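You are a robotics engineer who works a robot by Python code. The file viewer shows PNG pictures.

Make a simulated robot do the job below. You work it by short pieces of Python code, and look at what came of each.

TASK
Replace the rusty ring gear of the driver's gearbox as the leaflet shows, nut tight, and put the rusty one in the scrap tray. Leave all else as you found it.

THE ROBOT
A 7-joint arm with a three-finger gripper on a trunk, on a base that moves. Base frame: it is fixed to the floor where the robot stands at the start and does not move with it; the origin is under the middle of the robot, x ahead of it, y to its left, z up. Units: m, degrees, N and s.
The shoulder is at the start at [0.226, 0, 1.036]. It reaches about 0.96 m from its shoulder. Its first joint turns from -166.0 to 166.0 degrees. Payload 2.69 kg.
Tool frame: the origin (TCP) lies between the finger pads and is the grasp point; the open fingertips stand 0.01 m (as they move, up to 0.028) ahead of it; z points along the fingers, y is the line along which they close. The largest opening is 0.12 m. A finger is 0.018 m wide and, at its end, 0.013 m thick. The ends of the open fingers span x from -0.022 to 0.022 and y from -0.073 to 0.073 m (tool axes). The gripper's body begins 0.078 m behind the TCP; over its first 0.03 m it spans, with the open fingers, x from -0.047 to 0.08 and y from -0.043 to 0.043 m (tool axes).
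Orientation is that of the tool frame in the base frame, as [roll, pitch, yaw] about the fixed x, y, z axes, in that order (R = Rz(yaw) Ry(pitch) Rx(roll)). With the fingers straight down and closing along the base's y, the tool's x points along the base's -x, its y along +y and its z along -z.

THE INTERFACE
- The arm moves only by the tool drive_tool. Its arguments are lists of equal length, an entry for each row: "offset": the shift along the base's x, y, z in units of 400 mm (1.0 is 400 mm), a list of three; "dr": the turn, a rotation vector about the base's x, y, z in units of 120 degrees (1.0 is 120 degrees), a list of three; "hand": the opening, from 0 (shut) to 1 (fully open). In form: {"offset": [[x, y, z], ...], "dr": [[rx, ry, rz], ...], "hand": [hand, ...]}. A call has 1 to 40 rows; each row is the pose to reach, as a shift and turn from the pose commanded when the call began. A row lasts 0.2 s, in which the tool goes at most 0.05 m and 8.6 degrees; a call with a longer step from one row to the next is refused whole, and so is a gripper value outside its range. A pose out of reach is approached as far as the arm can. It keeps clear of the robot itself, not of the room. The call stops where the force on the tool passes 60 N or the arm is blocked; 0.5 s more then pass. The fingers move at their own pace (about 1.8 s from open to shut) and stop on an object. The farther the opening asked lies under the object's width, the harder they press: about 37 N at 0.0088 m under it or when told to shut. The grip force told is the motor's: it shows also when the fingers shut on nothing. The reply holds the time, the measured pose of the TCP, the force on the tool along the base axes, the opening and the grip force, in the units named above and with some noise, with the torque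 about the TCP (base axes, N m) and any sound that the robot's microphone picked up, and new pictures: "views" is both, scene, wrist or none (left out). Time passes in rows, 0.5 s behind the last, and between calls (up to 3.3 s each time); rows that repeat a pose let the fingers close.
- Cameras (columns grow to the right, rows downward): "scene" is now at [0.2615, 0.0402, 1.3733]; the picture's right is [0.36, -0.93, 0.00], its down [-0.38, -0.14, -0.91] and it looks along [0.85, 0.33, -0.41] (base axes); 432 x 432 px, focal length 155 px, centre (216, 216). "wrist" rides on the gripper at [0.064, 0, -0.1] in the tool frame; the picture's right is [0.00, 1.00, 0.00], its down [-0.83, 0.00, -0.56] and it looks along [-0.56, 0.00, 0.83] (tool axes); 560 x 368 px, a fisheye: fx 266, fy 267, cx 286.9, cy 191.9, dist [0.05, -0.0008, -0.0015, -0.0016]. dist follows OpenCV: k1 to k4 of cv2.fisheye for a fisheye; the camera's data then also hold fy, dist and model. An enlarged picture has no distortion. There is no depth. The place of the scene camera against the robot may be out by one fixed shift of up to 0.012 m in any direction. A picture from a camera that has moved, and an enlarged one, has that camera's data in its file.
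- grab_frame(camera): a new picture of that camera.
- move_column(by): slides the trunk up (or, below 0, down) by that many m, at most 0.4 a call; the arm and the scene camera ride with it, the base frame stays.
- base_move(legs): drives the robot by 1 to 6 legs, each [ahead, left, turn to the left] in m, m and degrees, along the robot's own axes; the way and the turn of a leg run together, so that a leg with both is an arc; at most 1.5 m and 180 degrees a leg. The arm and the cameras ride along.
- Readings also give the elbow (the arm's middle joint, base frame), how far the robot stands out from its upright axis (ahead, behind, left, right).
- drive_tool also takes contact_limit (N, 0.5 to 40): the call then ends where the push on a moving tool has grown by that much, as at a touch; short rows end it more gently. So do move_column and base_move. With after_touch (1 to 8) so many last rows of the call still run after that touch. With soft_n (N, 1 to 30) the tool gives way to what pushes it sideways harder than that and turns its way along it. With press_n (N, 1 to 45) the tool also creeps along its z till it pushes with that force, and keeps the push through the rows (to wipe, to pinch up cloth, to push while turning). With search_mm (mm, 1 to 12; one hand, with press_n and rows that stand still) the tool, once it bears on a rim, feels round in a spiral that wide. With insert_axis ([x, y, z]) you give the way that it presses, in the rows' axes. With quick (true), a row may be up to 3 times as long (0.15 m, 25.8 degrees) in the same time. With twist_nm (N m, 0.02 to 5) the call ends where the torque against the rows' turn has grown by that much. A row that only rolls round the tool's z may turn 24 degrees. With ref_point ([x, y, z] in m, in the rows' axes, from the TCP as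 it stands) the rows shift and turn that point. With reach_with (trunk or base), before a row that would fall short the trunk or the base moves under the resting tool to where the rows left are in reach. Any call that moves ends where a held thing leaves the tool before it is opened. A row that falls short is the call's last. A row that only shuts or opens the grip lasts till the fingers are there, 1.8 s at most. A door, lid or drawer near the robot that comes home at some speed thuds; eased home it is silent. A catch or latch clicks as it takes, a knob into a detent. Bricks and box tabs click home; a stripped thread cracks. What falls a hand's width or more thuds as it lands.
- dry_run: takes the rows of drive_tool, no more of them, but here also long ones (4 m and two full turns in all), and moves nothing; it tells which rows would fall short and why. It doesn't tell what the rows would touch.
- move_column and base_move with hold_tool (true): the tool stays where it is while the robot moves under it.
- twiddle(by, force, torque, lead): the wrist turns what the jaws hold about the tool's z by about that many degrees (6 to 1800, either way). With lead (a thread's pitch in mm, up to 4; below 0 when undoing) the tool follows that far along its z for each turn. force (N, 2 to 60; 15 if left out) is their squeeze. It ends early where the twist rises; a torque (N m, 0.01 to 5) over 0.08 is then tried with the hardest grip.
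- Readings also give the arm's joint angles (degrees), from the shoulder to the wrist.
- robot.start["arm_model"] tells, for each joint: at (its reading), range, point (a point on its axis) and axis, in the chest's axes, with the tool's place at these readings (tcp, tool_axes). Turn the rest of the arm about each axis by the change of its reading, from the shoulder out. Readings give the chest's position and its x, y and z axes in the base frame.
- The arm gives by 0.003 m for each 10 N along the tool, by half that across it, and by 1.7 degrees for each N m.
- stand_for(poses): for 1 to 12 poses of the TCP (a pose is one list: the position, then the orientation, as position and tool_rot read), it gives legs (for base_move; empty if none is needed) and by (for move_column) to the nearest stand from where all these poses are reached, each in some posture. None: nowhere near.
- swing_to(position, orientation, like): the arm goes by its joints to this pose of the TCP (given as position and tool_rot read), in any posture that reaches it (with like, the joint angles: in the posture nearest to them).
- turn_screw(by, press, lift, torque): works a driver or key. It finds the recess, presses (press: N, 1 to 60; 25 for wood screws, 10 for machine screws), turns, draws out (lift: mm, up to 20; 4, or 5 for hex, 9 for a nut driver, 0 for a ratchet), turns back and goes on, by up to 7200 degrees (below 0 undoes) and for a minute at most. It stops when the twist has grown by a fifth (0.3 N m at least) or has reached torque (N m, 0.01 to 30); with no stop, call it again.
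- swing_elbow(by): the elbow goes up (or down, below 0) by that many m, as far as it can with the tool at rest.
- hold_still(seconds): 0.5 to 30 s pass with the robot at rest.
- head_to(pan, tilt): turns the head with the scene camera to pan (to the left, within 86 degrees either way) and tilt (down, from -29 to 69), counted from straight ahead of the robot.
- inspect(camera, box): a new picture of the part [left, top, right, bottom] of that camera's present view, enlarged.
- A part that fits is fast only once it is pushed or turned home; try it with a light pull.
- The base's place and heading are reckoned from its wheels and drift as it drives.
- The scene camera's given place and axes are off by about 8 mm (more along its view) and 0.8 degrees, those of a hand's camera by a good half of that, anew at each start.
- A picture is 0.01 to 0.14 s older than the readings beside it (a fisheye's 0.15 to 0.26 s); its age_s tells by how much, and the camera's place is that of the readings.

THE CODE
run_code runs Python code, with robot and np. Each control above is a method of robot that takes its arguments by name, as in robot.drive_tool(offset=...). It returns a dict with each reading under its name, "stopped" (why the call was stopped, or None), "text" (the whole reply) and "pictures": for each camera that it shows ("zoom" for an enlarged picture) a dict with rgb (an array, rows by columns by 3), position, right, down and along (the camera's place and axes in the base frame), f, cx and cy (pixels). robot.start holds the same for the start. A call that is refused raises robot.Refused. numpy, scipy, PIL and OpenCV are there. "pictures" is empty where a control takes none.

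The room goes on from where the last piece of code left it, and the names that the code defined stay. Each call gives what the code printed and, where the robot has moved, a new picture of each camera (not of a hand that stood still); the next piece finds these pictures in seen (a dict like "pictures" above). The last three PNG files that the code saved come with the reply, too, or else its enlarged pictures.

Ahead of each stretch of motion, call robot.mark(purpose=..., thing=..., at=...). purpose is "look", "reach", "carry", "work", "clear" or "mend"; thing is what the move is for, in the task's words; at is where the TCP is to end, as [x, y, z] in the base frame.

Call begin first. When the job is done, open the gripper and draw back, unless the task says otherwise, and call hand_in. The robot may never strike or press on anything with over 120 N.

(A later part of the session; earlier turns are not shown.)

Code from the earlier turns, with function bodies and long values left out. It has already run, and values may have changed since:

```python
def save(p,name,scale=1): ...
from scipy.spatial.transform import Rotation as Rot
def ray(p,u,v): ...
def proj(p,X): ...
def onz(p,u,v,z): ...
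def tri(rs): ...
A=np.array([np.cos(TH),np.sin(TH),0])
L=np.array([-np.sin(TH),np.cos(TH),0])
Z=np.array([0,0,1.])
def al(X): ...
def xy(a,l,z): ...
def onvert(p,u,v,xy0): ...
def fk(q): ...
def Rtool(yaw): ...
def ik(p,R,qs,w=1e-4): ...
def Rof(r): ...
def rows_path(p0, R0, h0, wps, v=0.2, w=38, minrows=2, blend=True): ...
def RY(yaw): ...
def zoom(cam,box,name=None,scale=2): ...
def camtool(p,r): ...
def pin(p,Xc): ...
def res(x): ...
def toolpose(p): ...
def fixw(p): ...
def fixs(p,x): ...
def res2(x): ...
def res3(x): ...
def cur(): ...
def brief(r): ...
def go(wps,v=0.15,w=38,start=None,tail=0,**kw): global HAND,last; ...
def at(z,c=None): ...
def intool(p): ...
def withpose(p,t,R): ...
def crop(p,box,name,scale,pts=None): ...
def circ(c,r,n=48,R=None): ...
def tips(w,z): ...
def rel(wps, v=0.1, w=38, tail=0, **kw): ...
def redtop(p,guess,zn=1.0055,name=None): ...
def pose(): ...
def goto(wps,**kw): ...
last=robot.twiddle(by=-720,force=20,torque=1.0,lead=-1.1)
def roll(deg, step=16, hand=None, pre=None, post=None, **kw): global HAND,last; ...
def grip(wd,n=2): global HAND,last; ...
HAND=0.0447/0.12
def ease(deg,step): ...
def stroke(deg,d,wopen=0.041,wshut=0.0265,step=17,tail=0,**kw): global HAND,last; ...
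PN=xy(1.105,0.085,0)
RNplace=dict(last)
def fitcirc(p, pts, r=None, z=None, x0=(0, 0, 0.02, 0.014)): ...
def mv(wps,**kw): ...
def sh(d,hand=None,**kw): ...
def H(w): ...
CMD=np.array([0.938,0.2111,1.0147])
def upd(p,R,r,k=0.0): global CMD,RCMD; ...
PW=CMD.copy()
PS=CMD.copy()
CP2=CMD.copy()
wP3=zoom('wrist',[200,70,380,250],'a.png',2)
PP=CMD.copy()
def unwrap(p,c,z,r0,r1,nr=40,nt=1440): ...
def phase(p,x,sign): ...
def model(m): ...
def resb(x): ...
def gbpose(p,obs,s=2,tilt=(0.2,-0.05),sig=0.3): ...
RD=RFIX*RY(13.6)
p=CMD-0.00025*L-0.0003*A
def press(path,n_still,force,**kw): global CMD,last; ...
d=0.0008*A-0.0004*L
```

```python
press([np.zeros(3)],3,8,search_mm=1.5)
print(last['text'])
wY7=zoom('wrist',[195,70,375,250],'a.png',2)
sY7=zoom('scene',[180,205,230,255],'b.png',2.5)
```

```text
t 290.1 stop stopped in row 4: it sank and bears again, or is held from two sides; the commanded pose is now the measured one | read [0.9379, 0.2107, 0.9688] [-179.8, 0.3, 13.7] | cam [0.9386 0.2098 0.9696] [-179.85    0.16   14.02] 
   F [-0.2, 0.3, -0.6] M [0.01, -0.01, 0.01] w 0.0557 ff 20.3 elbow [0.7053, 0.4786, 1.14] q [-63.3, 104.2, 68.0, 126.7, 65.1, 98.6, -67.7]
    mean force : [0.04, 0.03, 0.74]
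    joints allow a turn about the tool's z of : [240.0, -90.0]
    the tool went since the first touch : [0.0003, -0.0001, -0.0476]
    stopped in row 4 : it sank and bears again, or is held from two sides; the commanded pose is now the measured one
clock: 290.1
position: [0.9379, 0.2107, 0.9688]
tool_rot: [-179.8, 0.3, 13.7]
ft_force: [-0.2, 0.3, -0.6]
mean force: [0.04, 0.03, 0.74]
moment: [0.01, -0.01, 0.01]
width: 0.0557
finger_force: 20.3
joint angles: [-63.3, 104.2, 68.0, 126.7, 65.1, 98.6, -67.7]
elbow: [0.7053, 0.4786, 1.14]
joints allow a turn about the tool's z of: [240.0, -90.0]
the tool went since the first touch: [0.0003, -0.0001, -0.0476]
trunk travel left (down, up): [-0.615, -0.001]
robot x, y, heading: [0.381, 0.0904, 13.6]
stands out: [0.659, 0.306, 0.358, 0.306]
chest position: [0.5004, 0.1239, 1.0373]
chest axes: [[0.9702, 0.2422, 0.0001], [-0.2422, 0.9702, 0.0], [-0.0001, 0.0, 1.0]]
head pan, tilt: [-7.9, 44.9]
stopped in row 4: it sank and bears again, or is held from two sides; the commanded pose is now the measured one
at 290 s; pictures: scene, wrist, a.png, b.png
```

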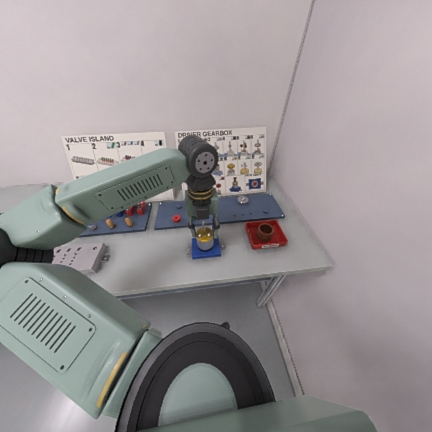

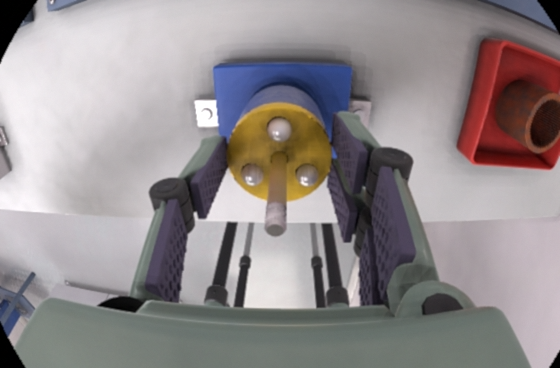

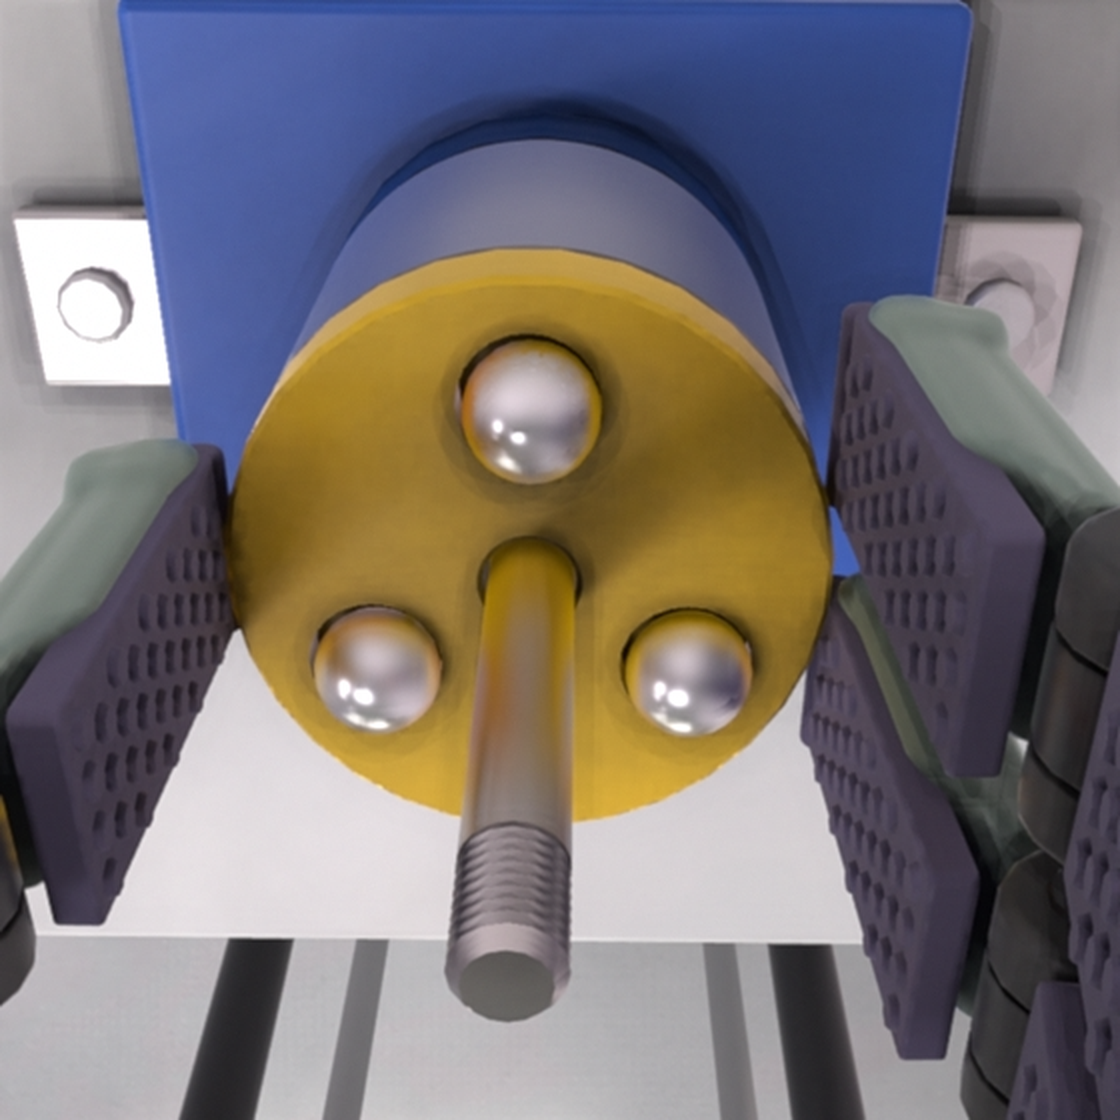

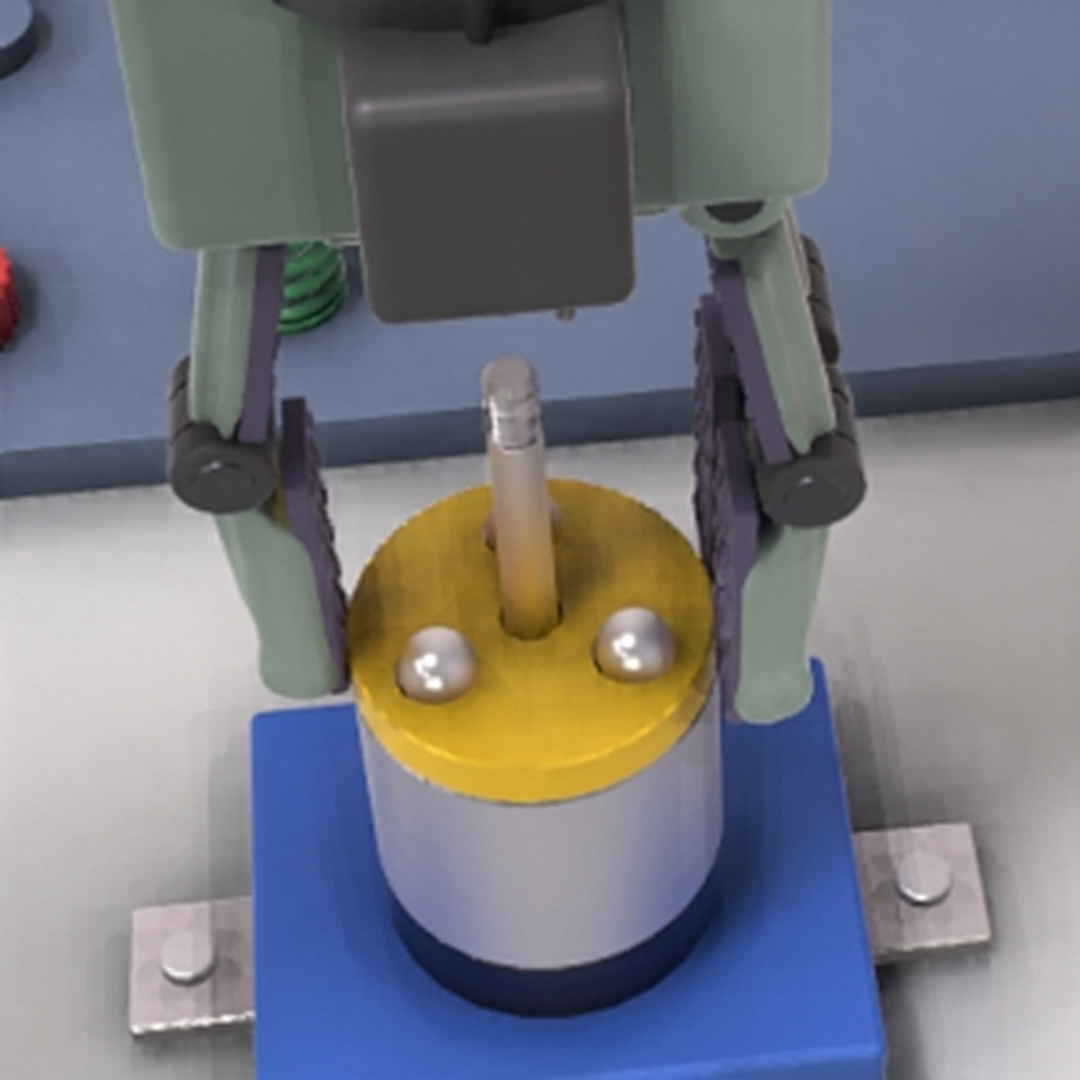

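```python
CMD=np.array([0.9383,0.2107,0.969]); RCMD=Rot.from_euler('xyz',[-179.9,0.2,13.7],degrees=True); RD=RY(13.6)
robot.mark(purpose='clear',thing='yellow ball disc',at=at(1.04,CMD).tolist())
grip(0.068,n=1); p=CMD.copy(); print(PP)
robot.mark(purpose='reach',thing='pressure plate',at=at(0.907,PP).tolist())
mv([(at(1.036,p),RD,HAND),(at(1.042,p+0.15*(PP-p)),RD,HAND),(at(1.0,p+0.65*(PP-p)),RD,H(0.064)),(at(0.96,p+0.97*(PP-p)),RD,H(0.064)),(at(0.938,PP),RD,H(0.064))],v=0.16)
sh([0,0,-0.012],v=0.03)
wE=zoom('wrist',[200,70,380,250],'a.png',2)
sD=zoom('scene',[185,180,275,270],'b.png',2.5)
```

```text
t 291.4 stop None | read [0.9399, 0.2111, 0.9718] [-179.8, 0.3, 13.7] | cam [0.9388 0.2103 0.9735] [-179.72    0.11   13.96] 
   F [-0.1, 0.7, -0.3] M [-0.02, 0.03, 0.03] w 0.0683 ff 0.1 elbow [0.7048, 0.4786, 1.1382] q [-63.3, 104.4, 67.6, 126.5, 64.7, 98.8, -67.7]
    mean force : [-0.09, -0.03, 0.26]
    joints allow a turn about the tool's z of : [240.0, -90.0]
[1.2019 0.0759 0.9072]
t 295.6 stop None | read [1.2019, 0.0743, 0.94] [-179.6, 0.1, 13.8] | cam [1.2023 0.0727 0.9399] [-179.59   -0.05   14.01] 
   F [0.5, 0.2, 0.2] M [0.01, 0.0, 0.01] w 0.0636 ff 0.2 elbow [0.9152, 0.2898, 1.1327] q [-15.8, 105.0, 89.0, 71.6, 76.1, 96.1, -56.4]
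    joints allow a turn about the tool's z of : [230.0, -120.0]
t 296.8 stop None | read [1.2021, 0.075, 0.9284] [-179.6, 0.1, 13.7] | cam [1.2001 0.075  0.9296] [-179.54   -0.04   13.96] 
   F [0.3, -0.2, -0.8] M [0.01, 0.02, 0.02] w 0.0636 ff 0.1 elbow [0.9171, 0.2954, 1.1274] q [-16.3, 104.2, 89.5, 72.7, 76.7, 95.0, -56.7]
    joints allow a turn about the tool's z of : [230.0, -120.0]
at 297 s; pictures: scene, wrist, a.png, b.png
```

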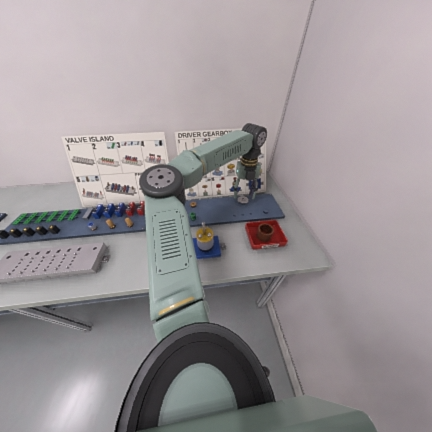

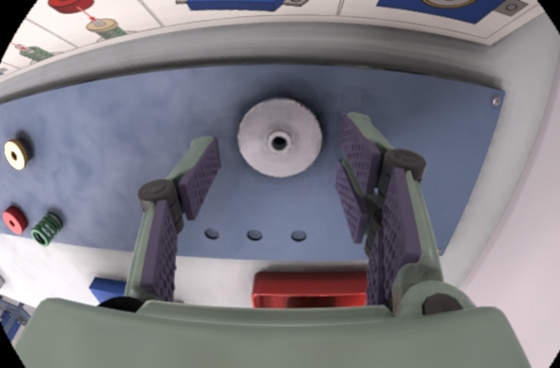

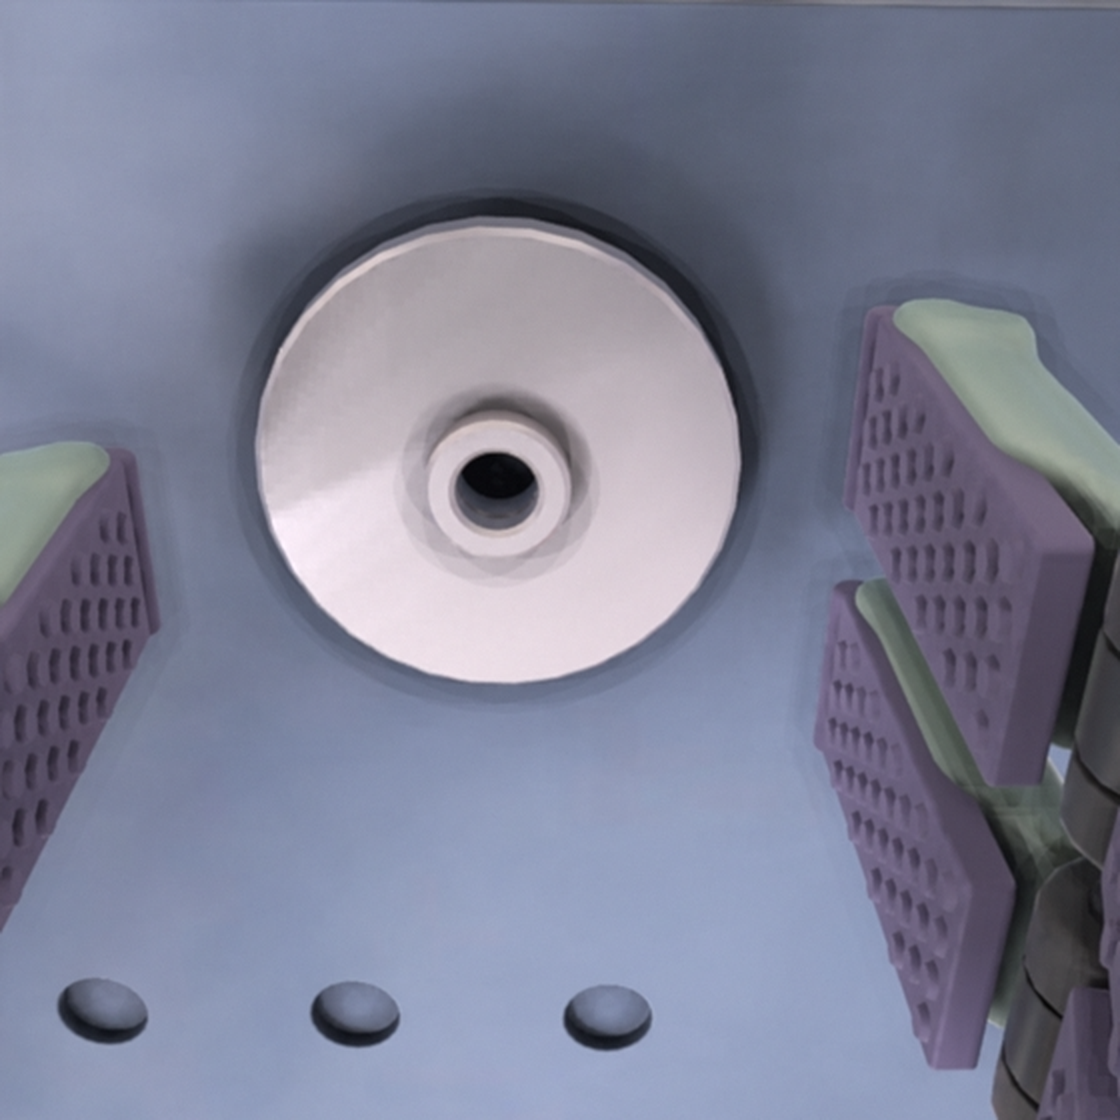

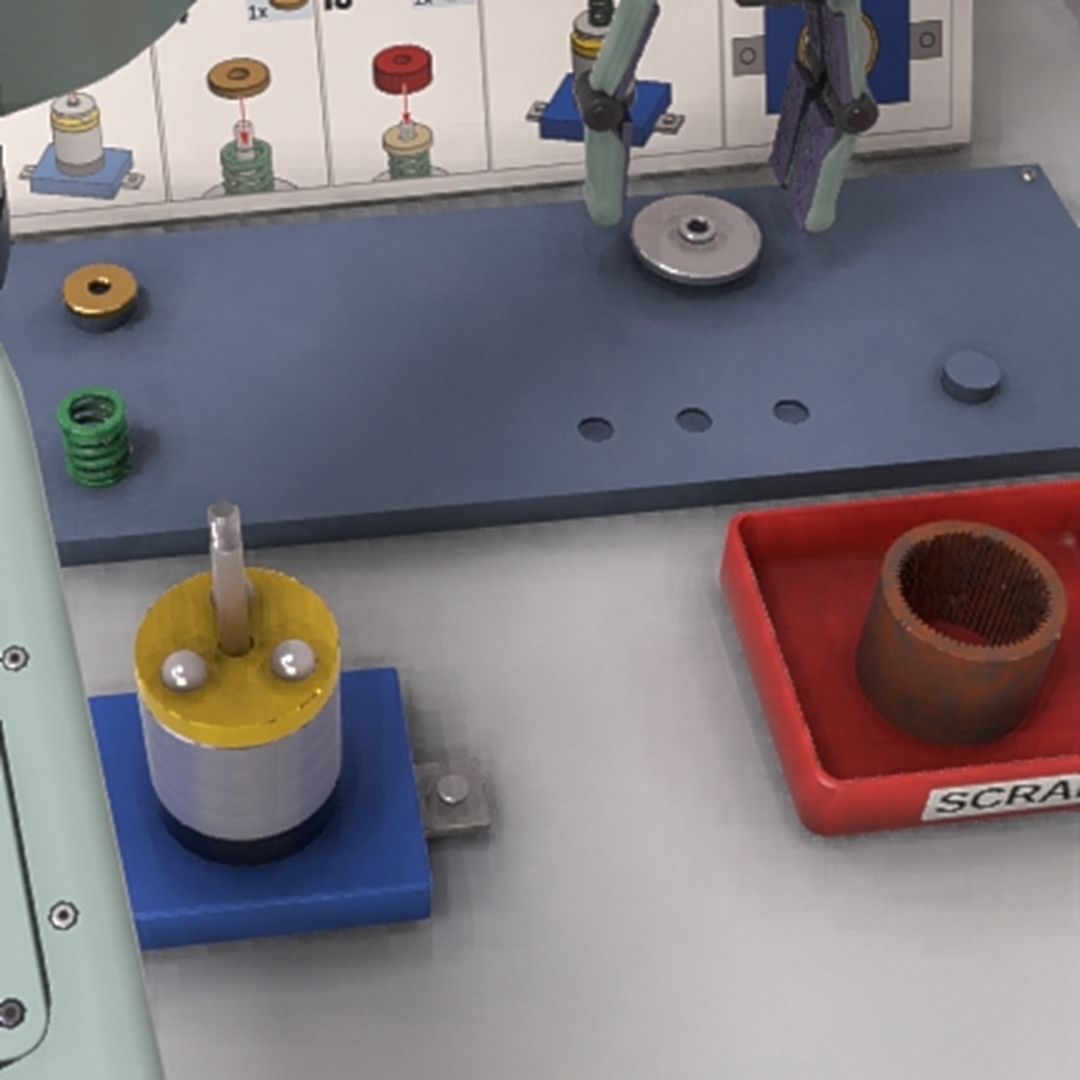

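```python
RCMD=Rot.from_euler('xyz',[-179.65,0.05,13.7],degrees=True); CMD[2]+=0.002
xr,e=fitcirc(intool(wP3),np.array([(217,540),(769,540),(495,279),(497,788),(295,706),(692,706)])/2,z=0.020,x0=(0,0,0.02,0.025)); print('ref',xr,e)
x,e=fitcirc(intool(wE),np.array([(255,455),(742,455),(497,224),(500,684),(325,612),(675,612)])/2,r=xr[3],x0=(0,0,0.04,0.025)); print(x,e)
d=x[:3]-xr[:3]; print(d)
p=CMD+RCMD.apply(d); print(p); p[2]=np.clip(p[2],0.906,0.908)
mv([(at(CMD[2]-0.008,p),RD,H(0.061)),(p,RD,H(0.057))],v=0.025,contact_limit=4)
wE=zoom('wrist',[200,70,380,250],'a.png',2)
```

```text
ref [ 0.0012 -0.      0.02    0.0246] 0.31179217186576985
[ 0.0004 -0.      0.0412  0.0246] 0.1390943971703168
[-0.0008  0.      0.0212]
[1.2011 0.0759 0.9068]
t 298.9 stop None | read [1.2019, 0.0749, 0.9085] [179.8, 0.2, 13.8] | cam [1.2011 0.0756 0.9075] [179.92   0.15  14.01] 
   F [0.1, 0.7, -0.4] M [0.0, 0.01, -0.01] w 0.0572 ff 0.0 elbow [0.9154, 0.2966, 1.1174] q [-17.0, 102.5, 90.3, 74.1, 77.5, 93.0, -57.1]
    joints allow a turn about the tool's z of : [230.0, -120.0]
at 299 s; pictures: scene, wrist, a.png
```

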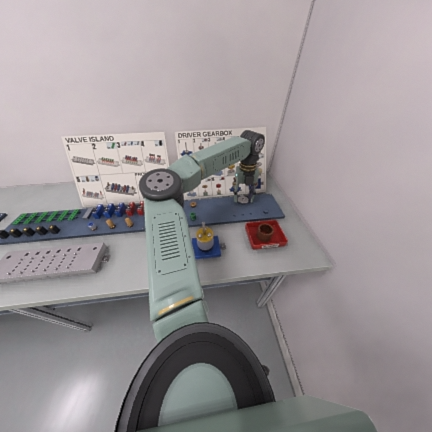

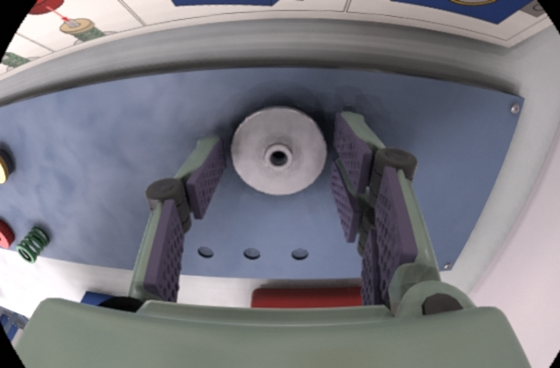

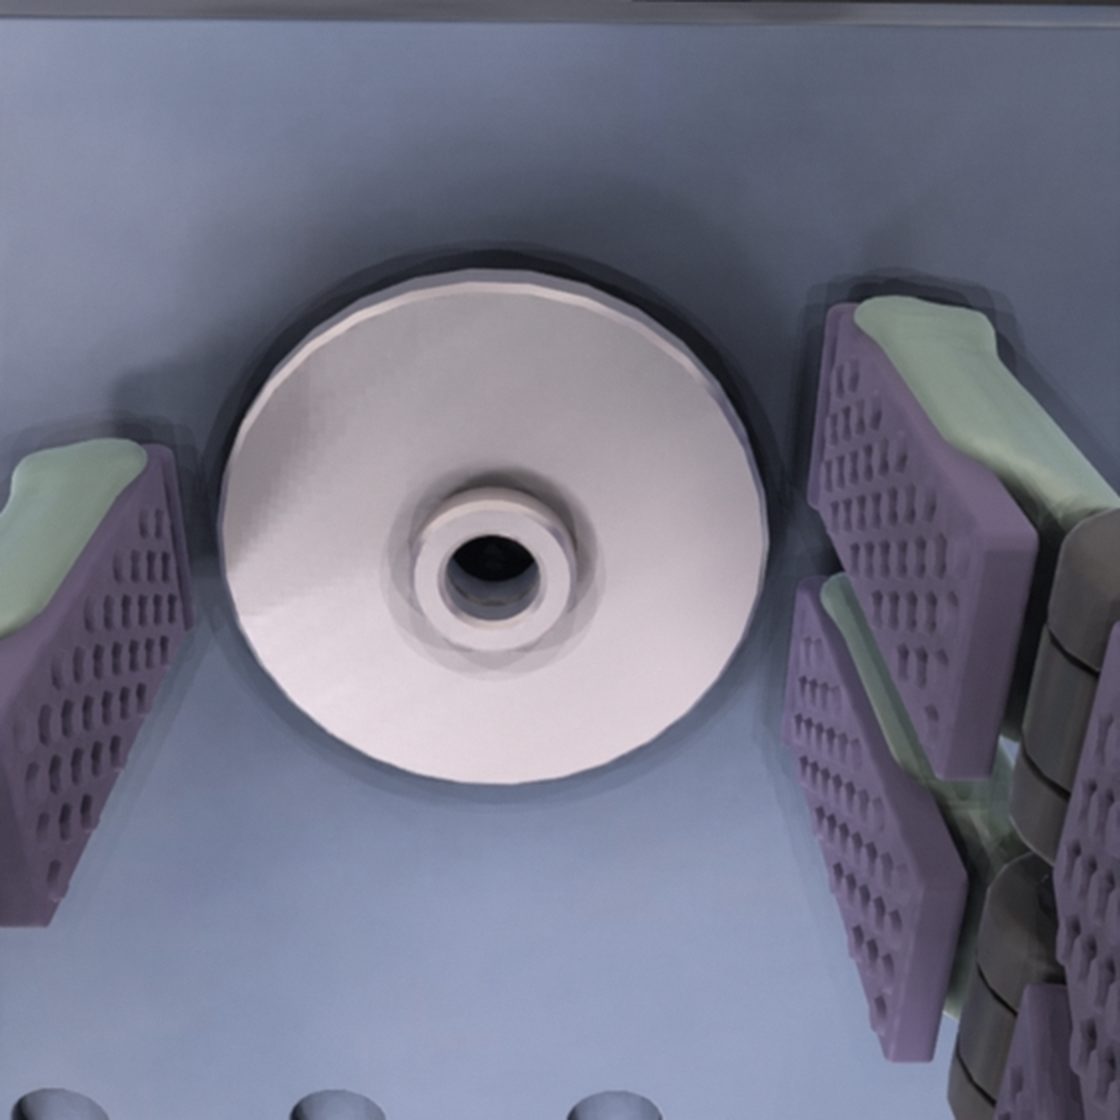

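```python
grip(0.0440,n=1)
p=CMD.copy(); T=np.array([0.9360,0.2101,0]); print(CP2)
robot.mark(purpose='carry',thing='pressure plate',at=at(1.037,T).tolist())
mv([(at(0.95,p),RD,HAND),(at(1.01,p+0.35*(T-p)),RD,HAND),(at(1.047,p+0.8*(T-p)),RD,HAND),(at(1.046,T),RD,HAND)],v=0.14)
sh([0,0,-0.009],v=0.015,tail=1)
wP5=zoom('wrist',[200,50,380,230],'a.png',2)
sP5=zoom('scene',[180,205,230,255],'b.png',2.5)
```

```text
t 299.7 stop None | read [1.2019, 0.0749, 0.9085] [179.8, 0.2, 13.8] | cam [1.2011 0.0756 0.9075] [179.9    0.15  14.01] 
   F [-0.2, 0.5, 0.8] M [0.0, -0.03, 0.0] w 0.0493 ff 18.2 elbow [0.9154, 0.2966, 1.1174] q [-17.0, 102.5, 90.3, 74.1, 77.5, 93.0, -57.1]
    mean force : [-0.14, -0.13, 0.14]
    joints allow a turn about the tool's z of : [230.0, -120.0]
[0.9364 0.21   1.037 ]
t 303.1 stop None | read [0.9359, 0.2102, 1.0456] [179.7, 0.2, 13.8] | cam [0.935  0.2089 1.0462] [179.76   0.06  13.9 ] 
   F [0.3, -0.4, -0.4] M [0.0, 0.0, 0.01] w 0.0493 ff 17.2 elbow [0.7048, 0.4619, 1.1754] q [-63.3, 109.8, 59.7, 120.0, 56.6, 103.8, -66.0]
    joints allow a turn about the tool's z of : [240.0, -50.0]
t 304.6 stop None | read [0.9373, 0.2108, 1.0358] [179.7, 0.3, 13.8] | cam [0.9355 0.2102 1.0377] [179.76   0.15  13.98] 
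   F [0.0, -0.5, -0.4] M [0.01, 0.0, -0.02] w 0.0493 ff 18.1 elbow [0.7009, 0.4662, 1.1733] q [-63.3, 109.2, 60.7, 120.6, 57.4, 103.1, -66.0]
    joints allow a turn about the tool's z of : [240.0, -50.0]
at 305 s; pictures: scene, wrist, a.png, b.png
```

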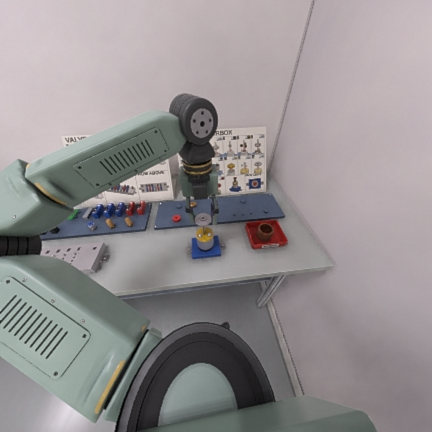

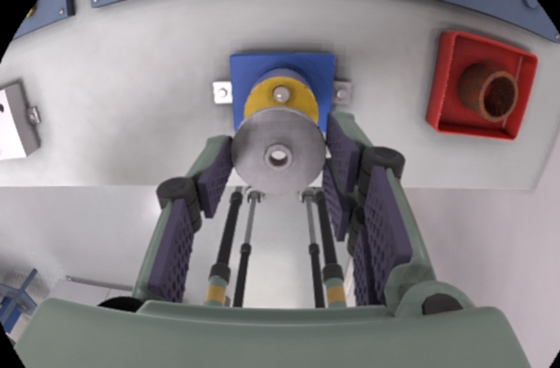

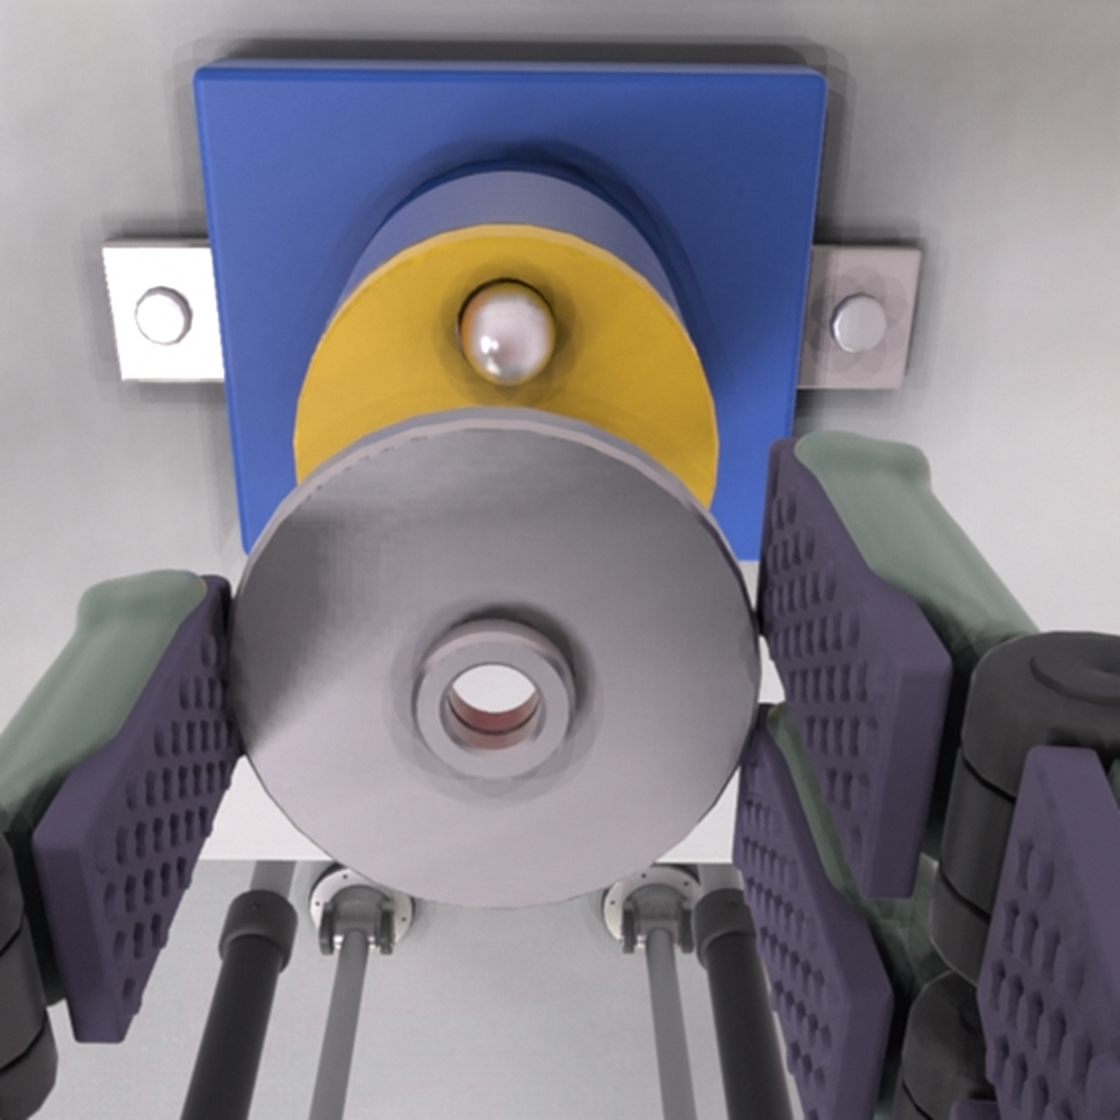

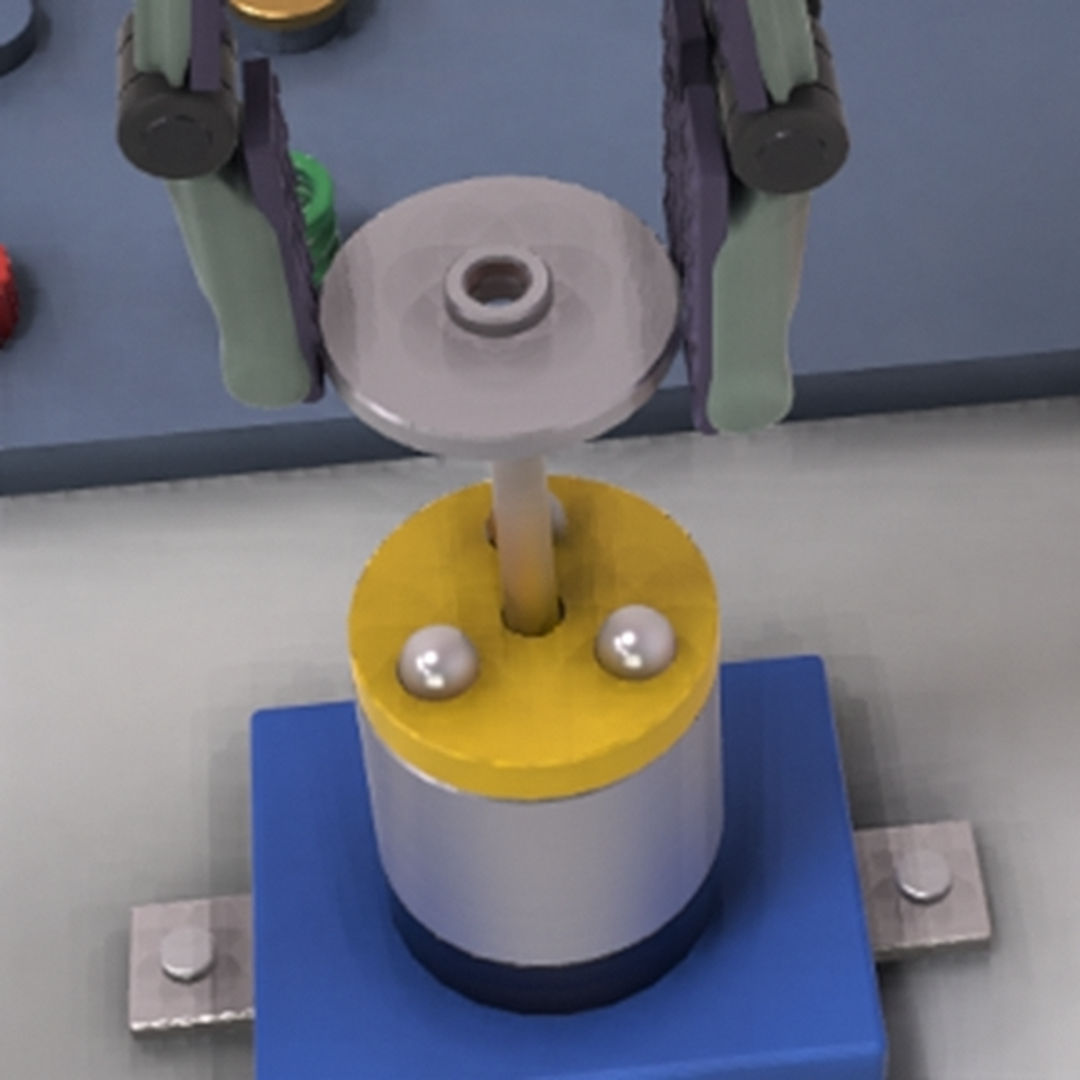

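```python
p=CMD+0.0003*A-0.0004*L
robot.mark(purpose='work',thing='pressure plate onto the shaft',at=at(0.980,p).tolist())
mv([(at(CMD[2]-0.003,p),RD,HAND),(at(0.975,p),RD,HAND)],v=0.013,contact_limit=4.5)
wP6=zoom('wrist',[200,70,380,250],'a.png',2)
sP6=zoom('scene',[180,205,230,255],'b.png',2.5)
```

```text
t 307.4 stop stopped in row 11: the force on the tool changed by as much as was asked; the commanded pose now lies on the row's line, as far along as the tool got | read [0.9376, 0.2096, 1.0159] [179.8, 0.2, 13.8] | cam [0.9363 0.2094 1.017 ] [179.85   0.07  14.01] 
   F [-0.4, -0.5, 0.0] M [0.05, -0.01, -0.02] w 0.0493 ff 16.8 elbow [0.7032, 0.4703, 1.1621] q [-63.5, 108.0, 62.8, 122.8, 59.3, 101.3, -66.6]
    joints allow a turn about the tool's z of : [240.0, -60.0]
    stopped in row 11 : the force on the tool changed by as much as was asked; the commanded pose now lies on the row's line, as far along as the tool got
at 307 s; pictures: scene, wrist, a.png, b.png
```

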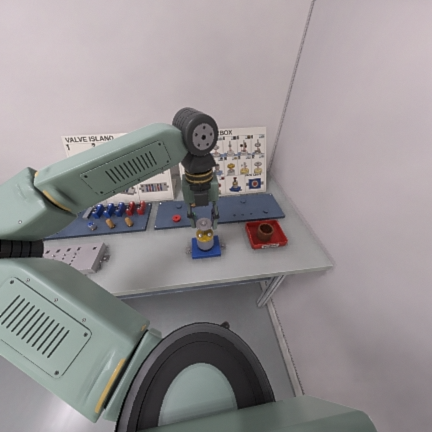

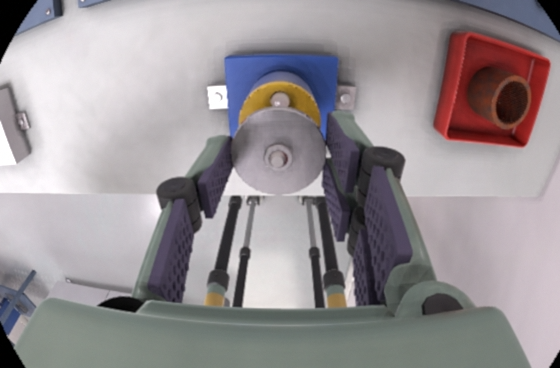

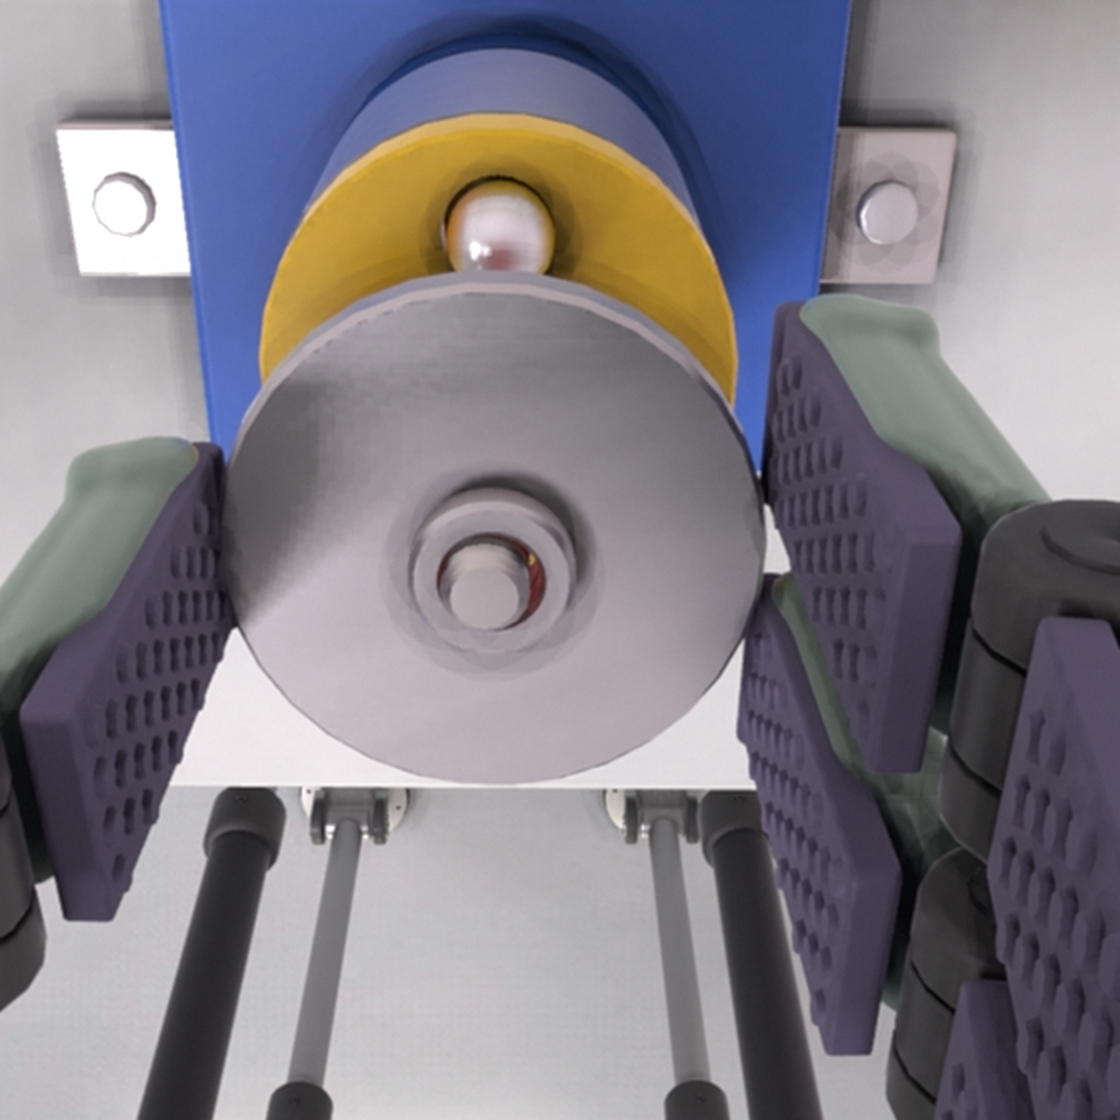

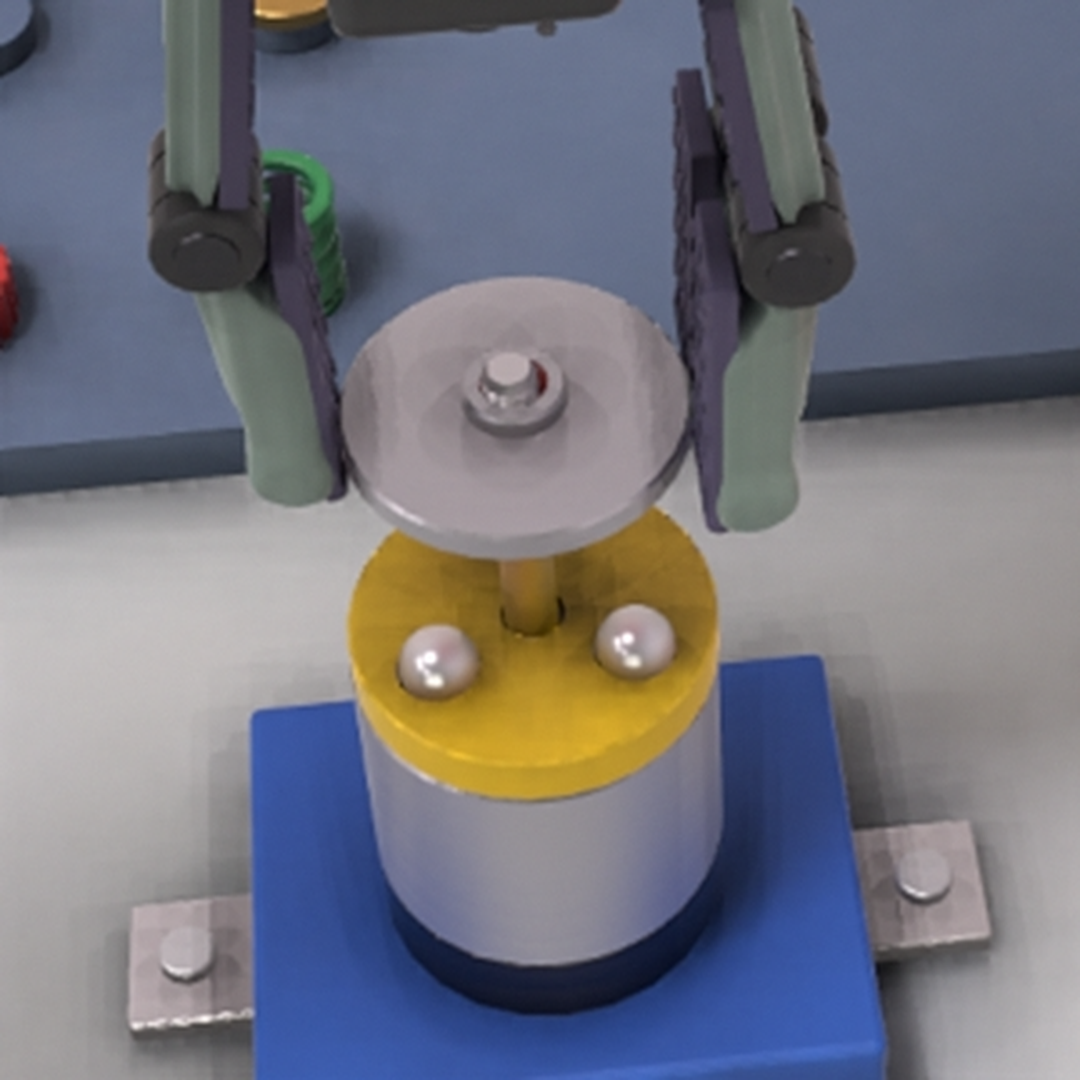

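```python
press([np.zeros(3)],3,7,search_mm=1.5)
wP7=zoom('wrist',[200,70,380,250],'a.png',2)
sP7=zoom('scene',[180,205,230,255],'b.png',2.5)
```

```text
t 314.6 stop stopped in row 4: it sank and bears again, or is held from two sides; the commanded pose is now the measured one | read [0.9363, 0.2087, 0.979] [179.9, 0.2, 13.3] | cam [0.934  0.2084 0.9781] [179.86   0.1   13.47] 
   F [-0.1, -0.2, 0.7] M [-0.02, -0.04, -0.01] w 0.0483 ff 14.3 elbow [0.7, 0.4746, 1.1469] q [-64.0, 105.7, 66.9, 126.3, 63.3, 98.3, -66.7]
    mean force : [-0.78, 0.86, 2.34]
    joints allow a turn about the tool's z of : [240.0, -80.0]
    the tool went since the first touch : [-0.0001, 0.0004, -0.0374]
    stopped in row 4 : it sank and bears again, or is held from two sides; the commanded pose is now the measured one
at 315 s; pictures: scene, wrist, a.png, b.png
```

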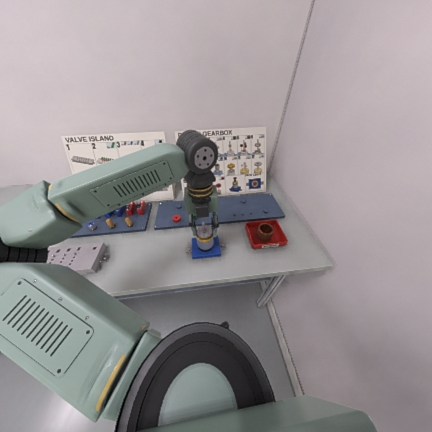

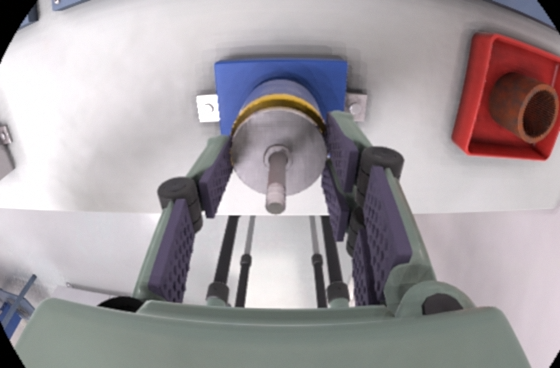

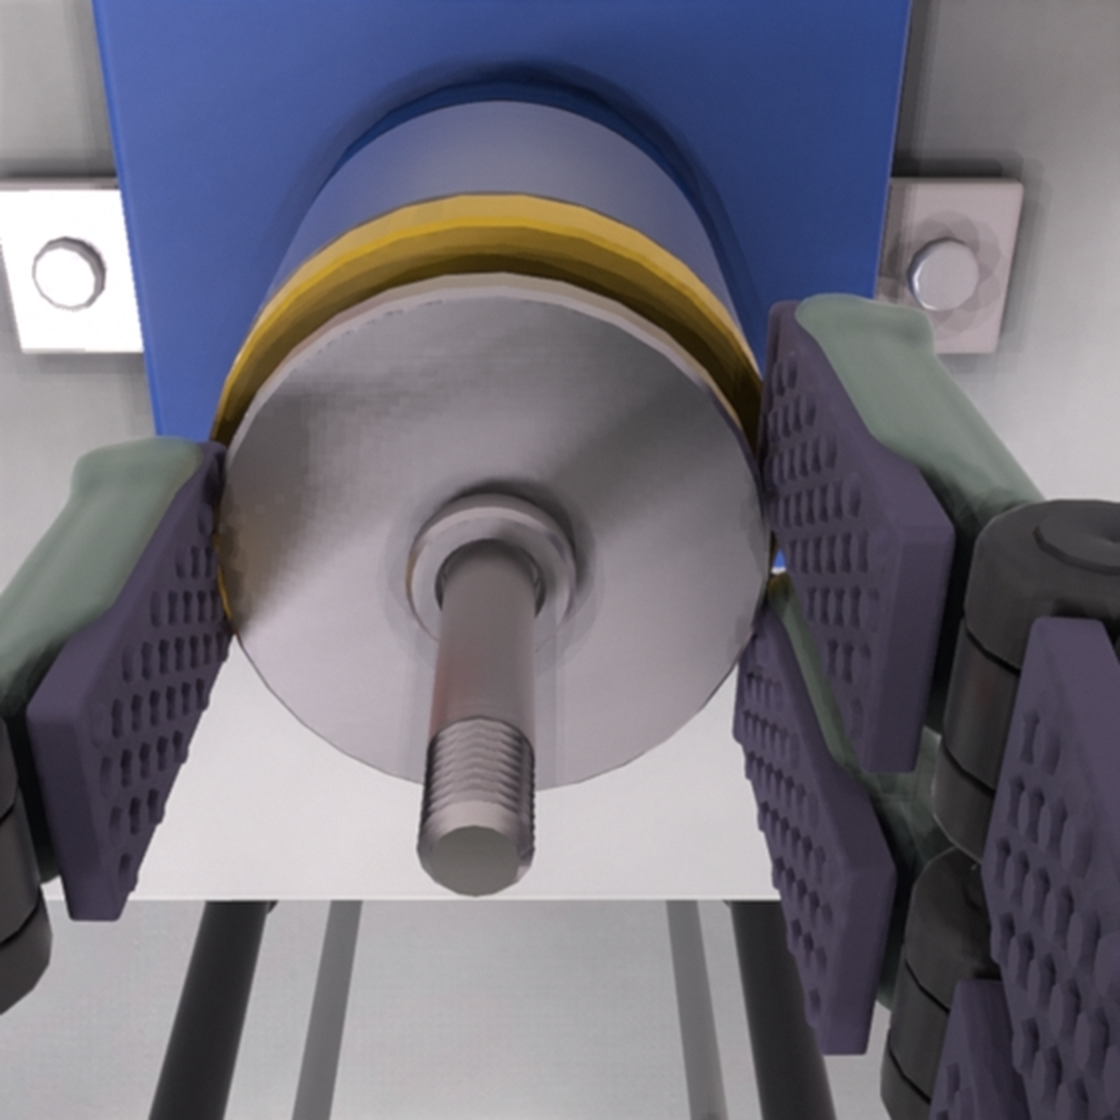

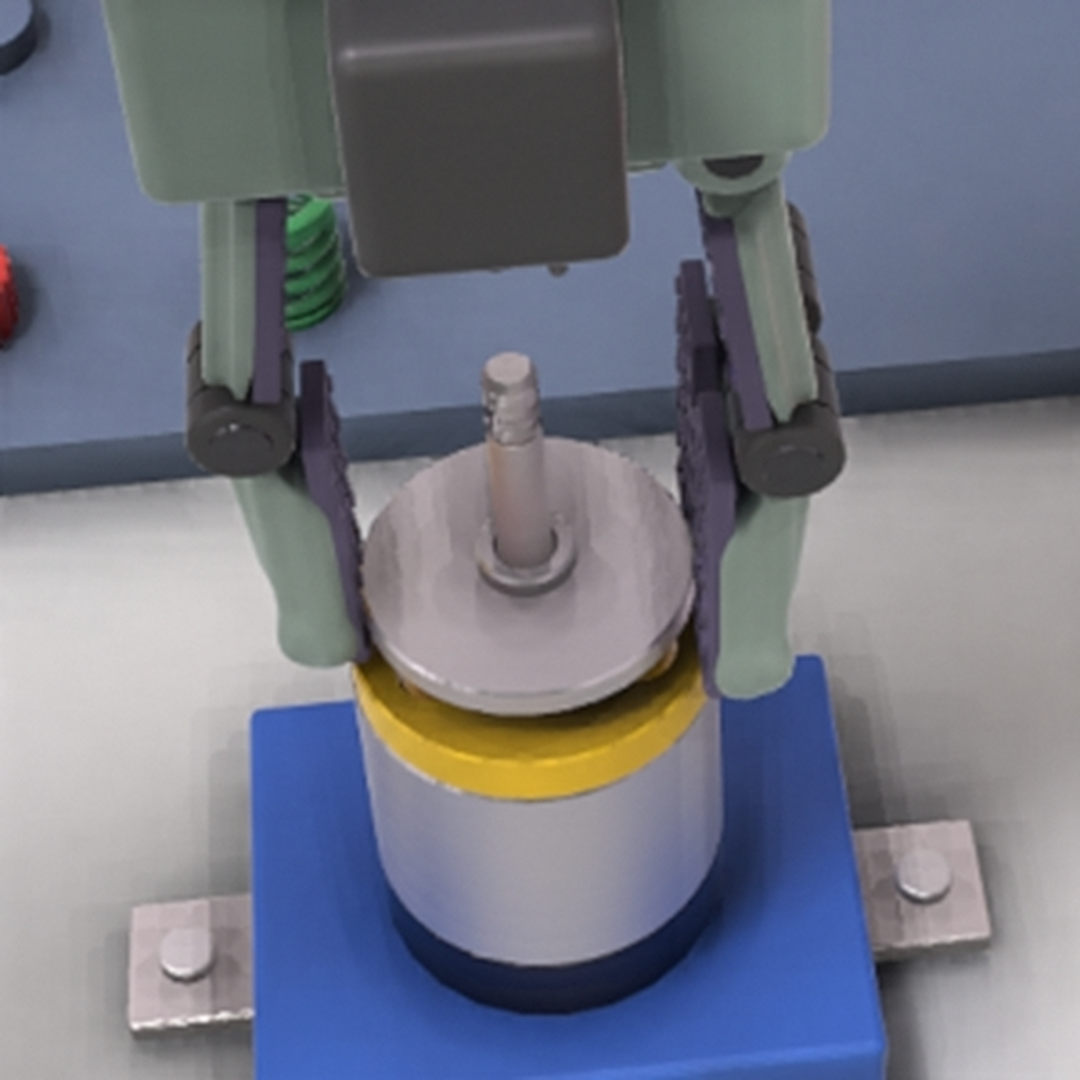

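```python
import inspect as _i
print(CMD, RCMD.as_euler('xyz',degrees=True), HAND)
print(PS,PW,PN)
print(RNplace.as_euler('xyz',degrees=True))
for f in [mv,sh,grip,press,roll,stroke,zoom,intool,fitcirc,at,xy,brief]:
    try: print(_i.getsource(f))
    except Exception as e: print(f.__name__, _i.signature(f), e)
print(last['text'] if isinstance(last,dict) else last)
```

```text
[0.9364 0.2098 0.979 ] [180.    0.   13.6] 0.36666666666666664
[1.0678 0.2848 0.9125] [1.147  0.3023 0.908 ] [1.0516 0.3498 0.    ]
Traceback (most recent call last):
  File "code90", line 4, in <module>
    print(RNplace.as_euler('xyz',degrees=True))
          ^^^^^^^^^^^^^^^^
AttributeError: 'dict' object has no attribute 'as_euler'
at 315 s; pictures: none, as the robot has not moved
```

```python
CMD=np.array([0.9360,0.2093,0.979]); RCMD=Rot.from_euler('xyz',[179.9,0.2,13.3],degrees=True)
robot.mark(purpose='clear',thing='pressure plate',at=[0.9369,0.2103,1.045])
grip(0.062,1)
r=mv([(np.array([0.9365,0.2098,1.045]),RD,H(0.062))],v=0.12)
wP9=zoom('wrist',[215,85,365,235],'a.png',2)
sP9=zoom('scene',[180,200,230,250],'b.png',2)
```

```text
t 315.9 stop None | read [0.9369, 0.2099, 0.9806] [179.9, 0.2, 13.3] | cam [0.9353 0.2091 0.9802] [179.89   0.02  13.42] 
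   F [0.2, -0.3, -0.5] M [0.02, 0.0, 0.0] w 0.0617 ff 0.1 elbow [0.6996, 0.4763, 1.1488] q [-64.0, 105.7, 66.8, 126.2, 63.1, 98.3, -66.7]
    mean force : [0.0, 0.17, 0.21]
    joints allow a turn about the tool's z of : [240.0, -70.0]
t 317.4 stop None | read [0.9379, 0.2101, 1.0462] [179.9, 0.2, 13.3] | cam [0.9388 0.209  1.045 ] [179.8    0.13  13.38] 
   F [0.0, -1.1, -0.6] M [0.0, -0.01, -0.02] w 0.0617 ff 0.1 elbow [0.7027, 0.4643, 1.1795] q [-63.1, 110.5, 60.4, 119.3, 56.6, 103.4, -65.0]
    joints allow a turn about the tool's z of : [240.0, -50.0]
at 317 s; pictures: scene, wrist, a.png, b.png
```

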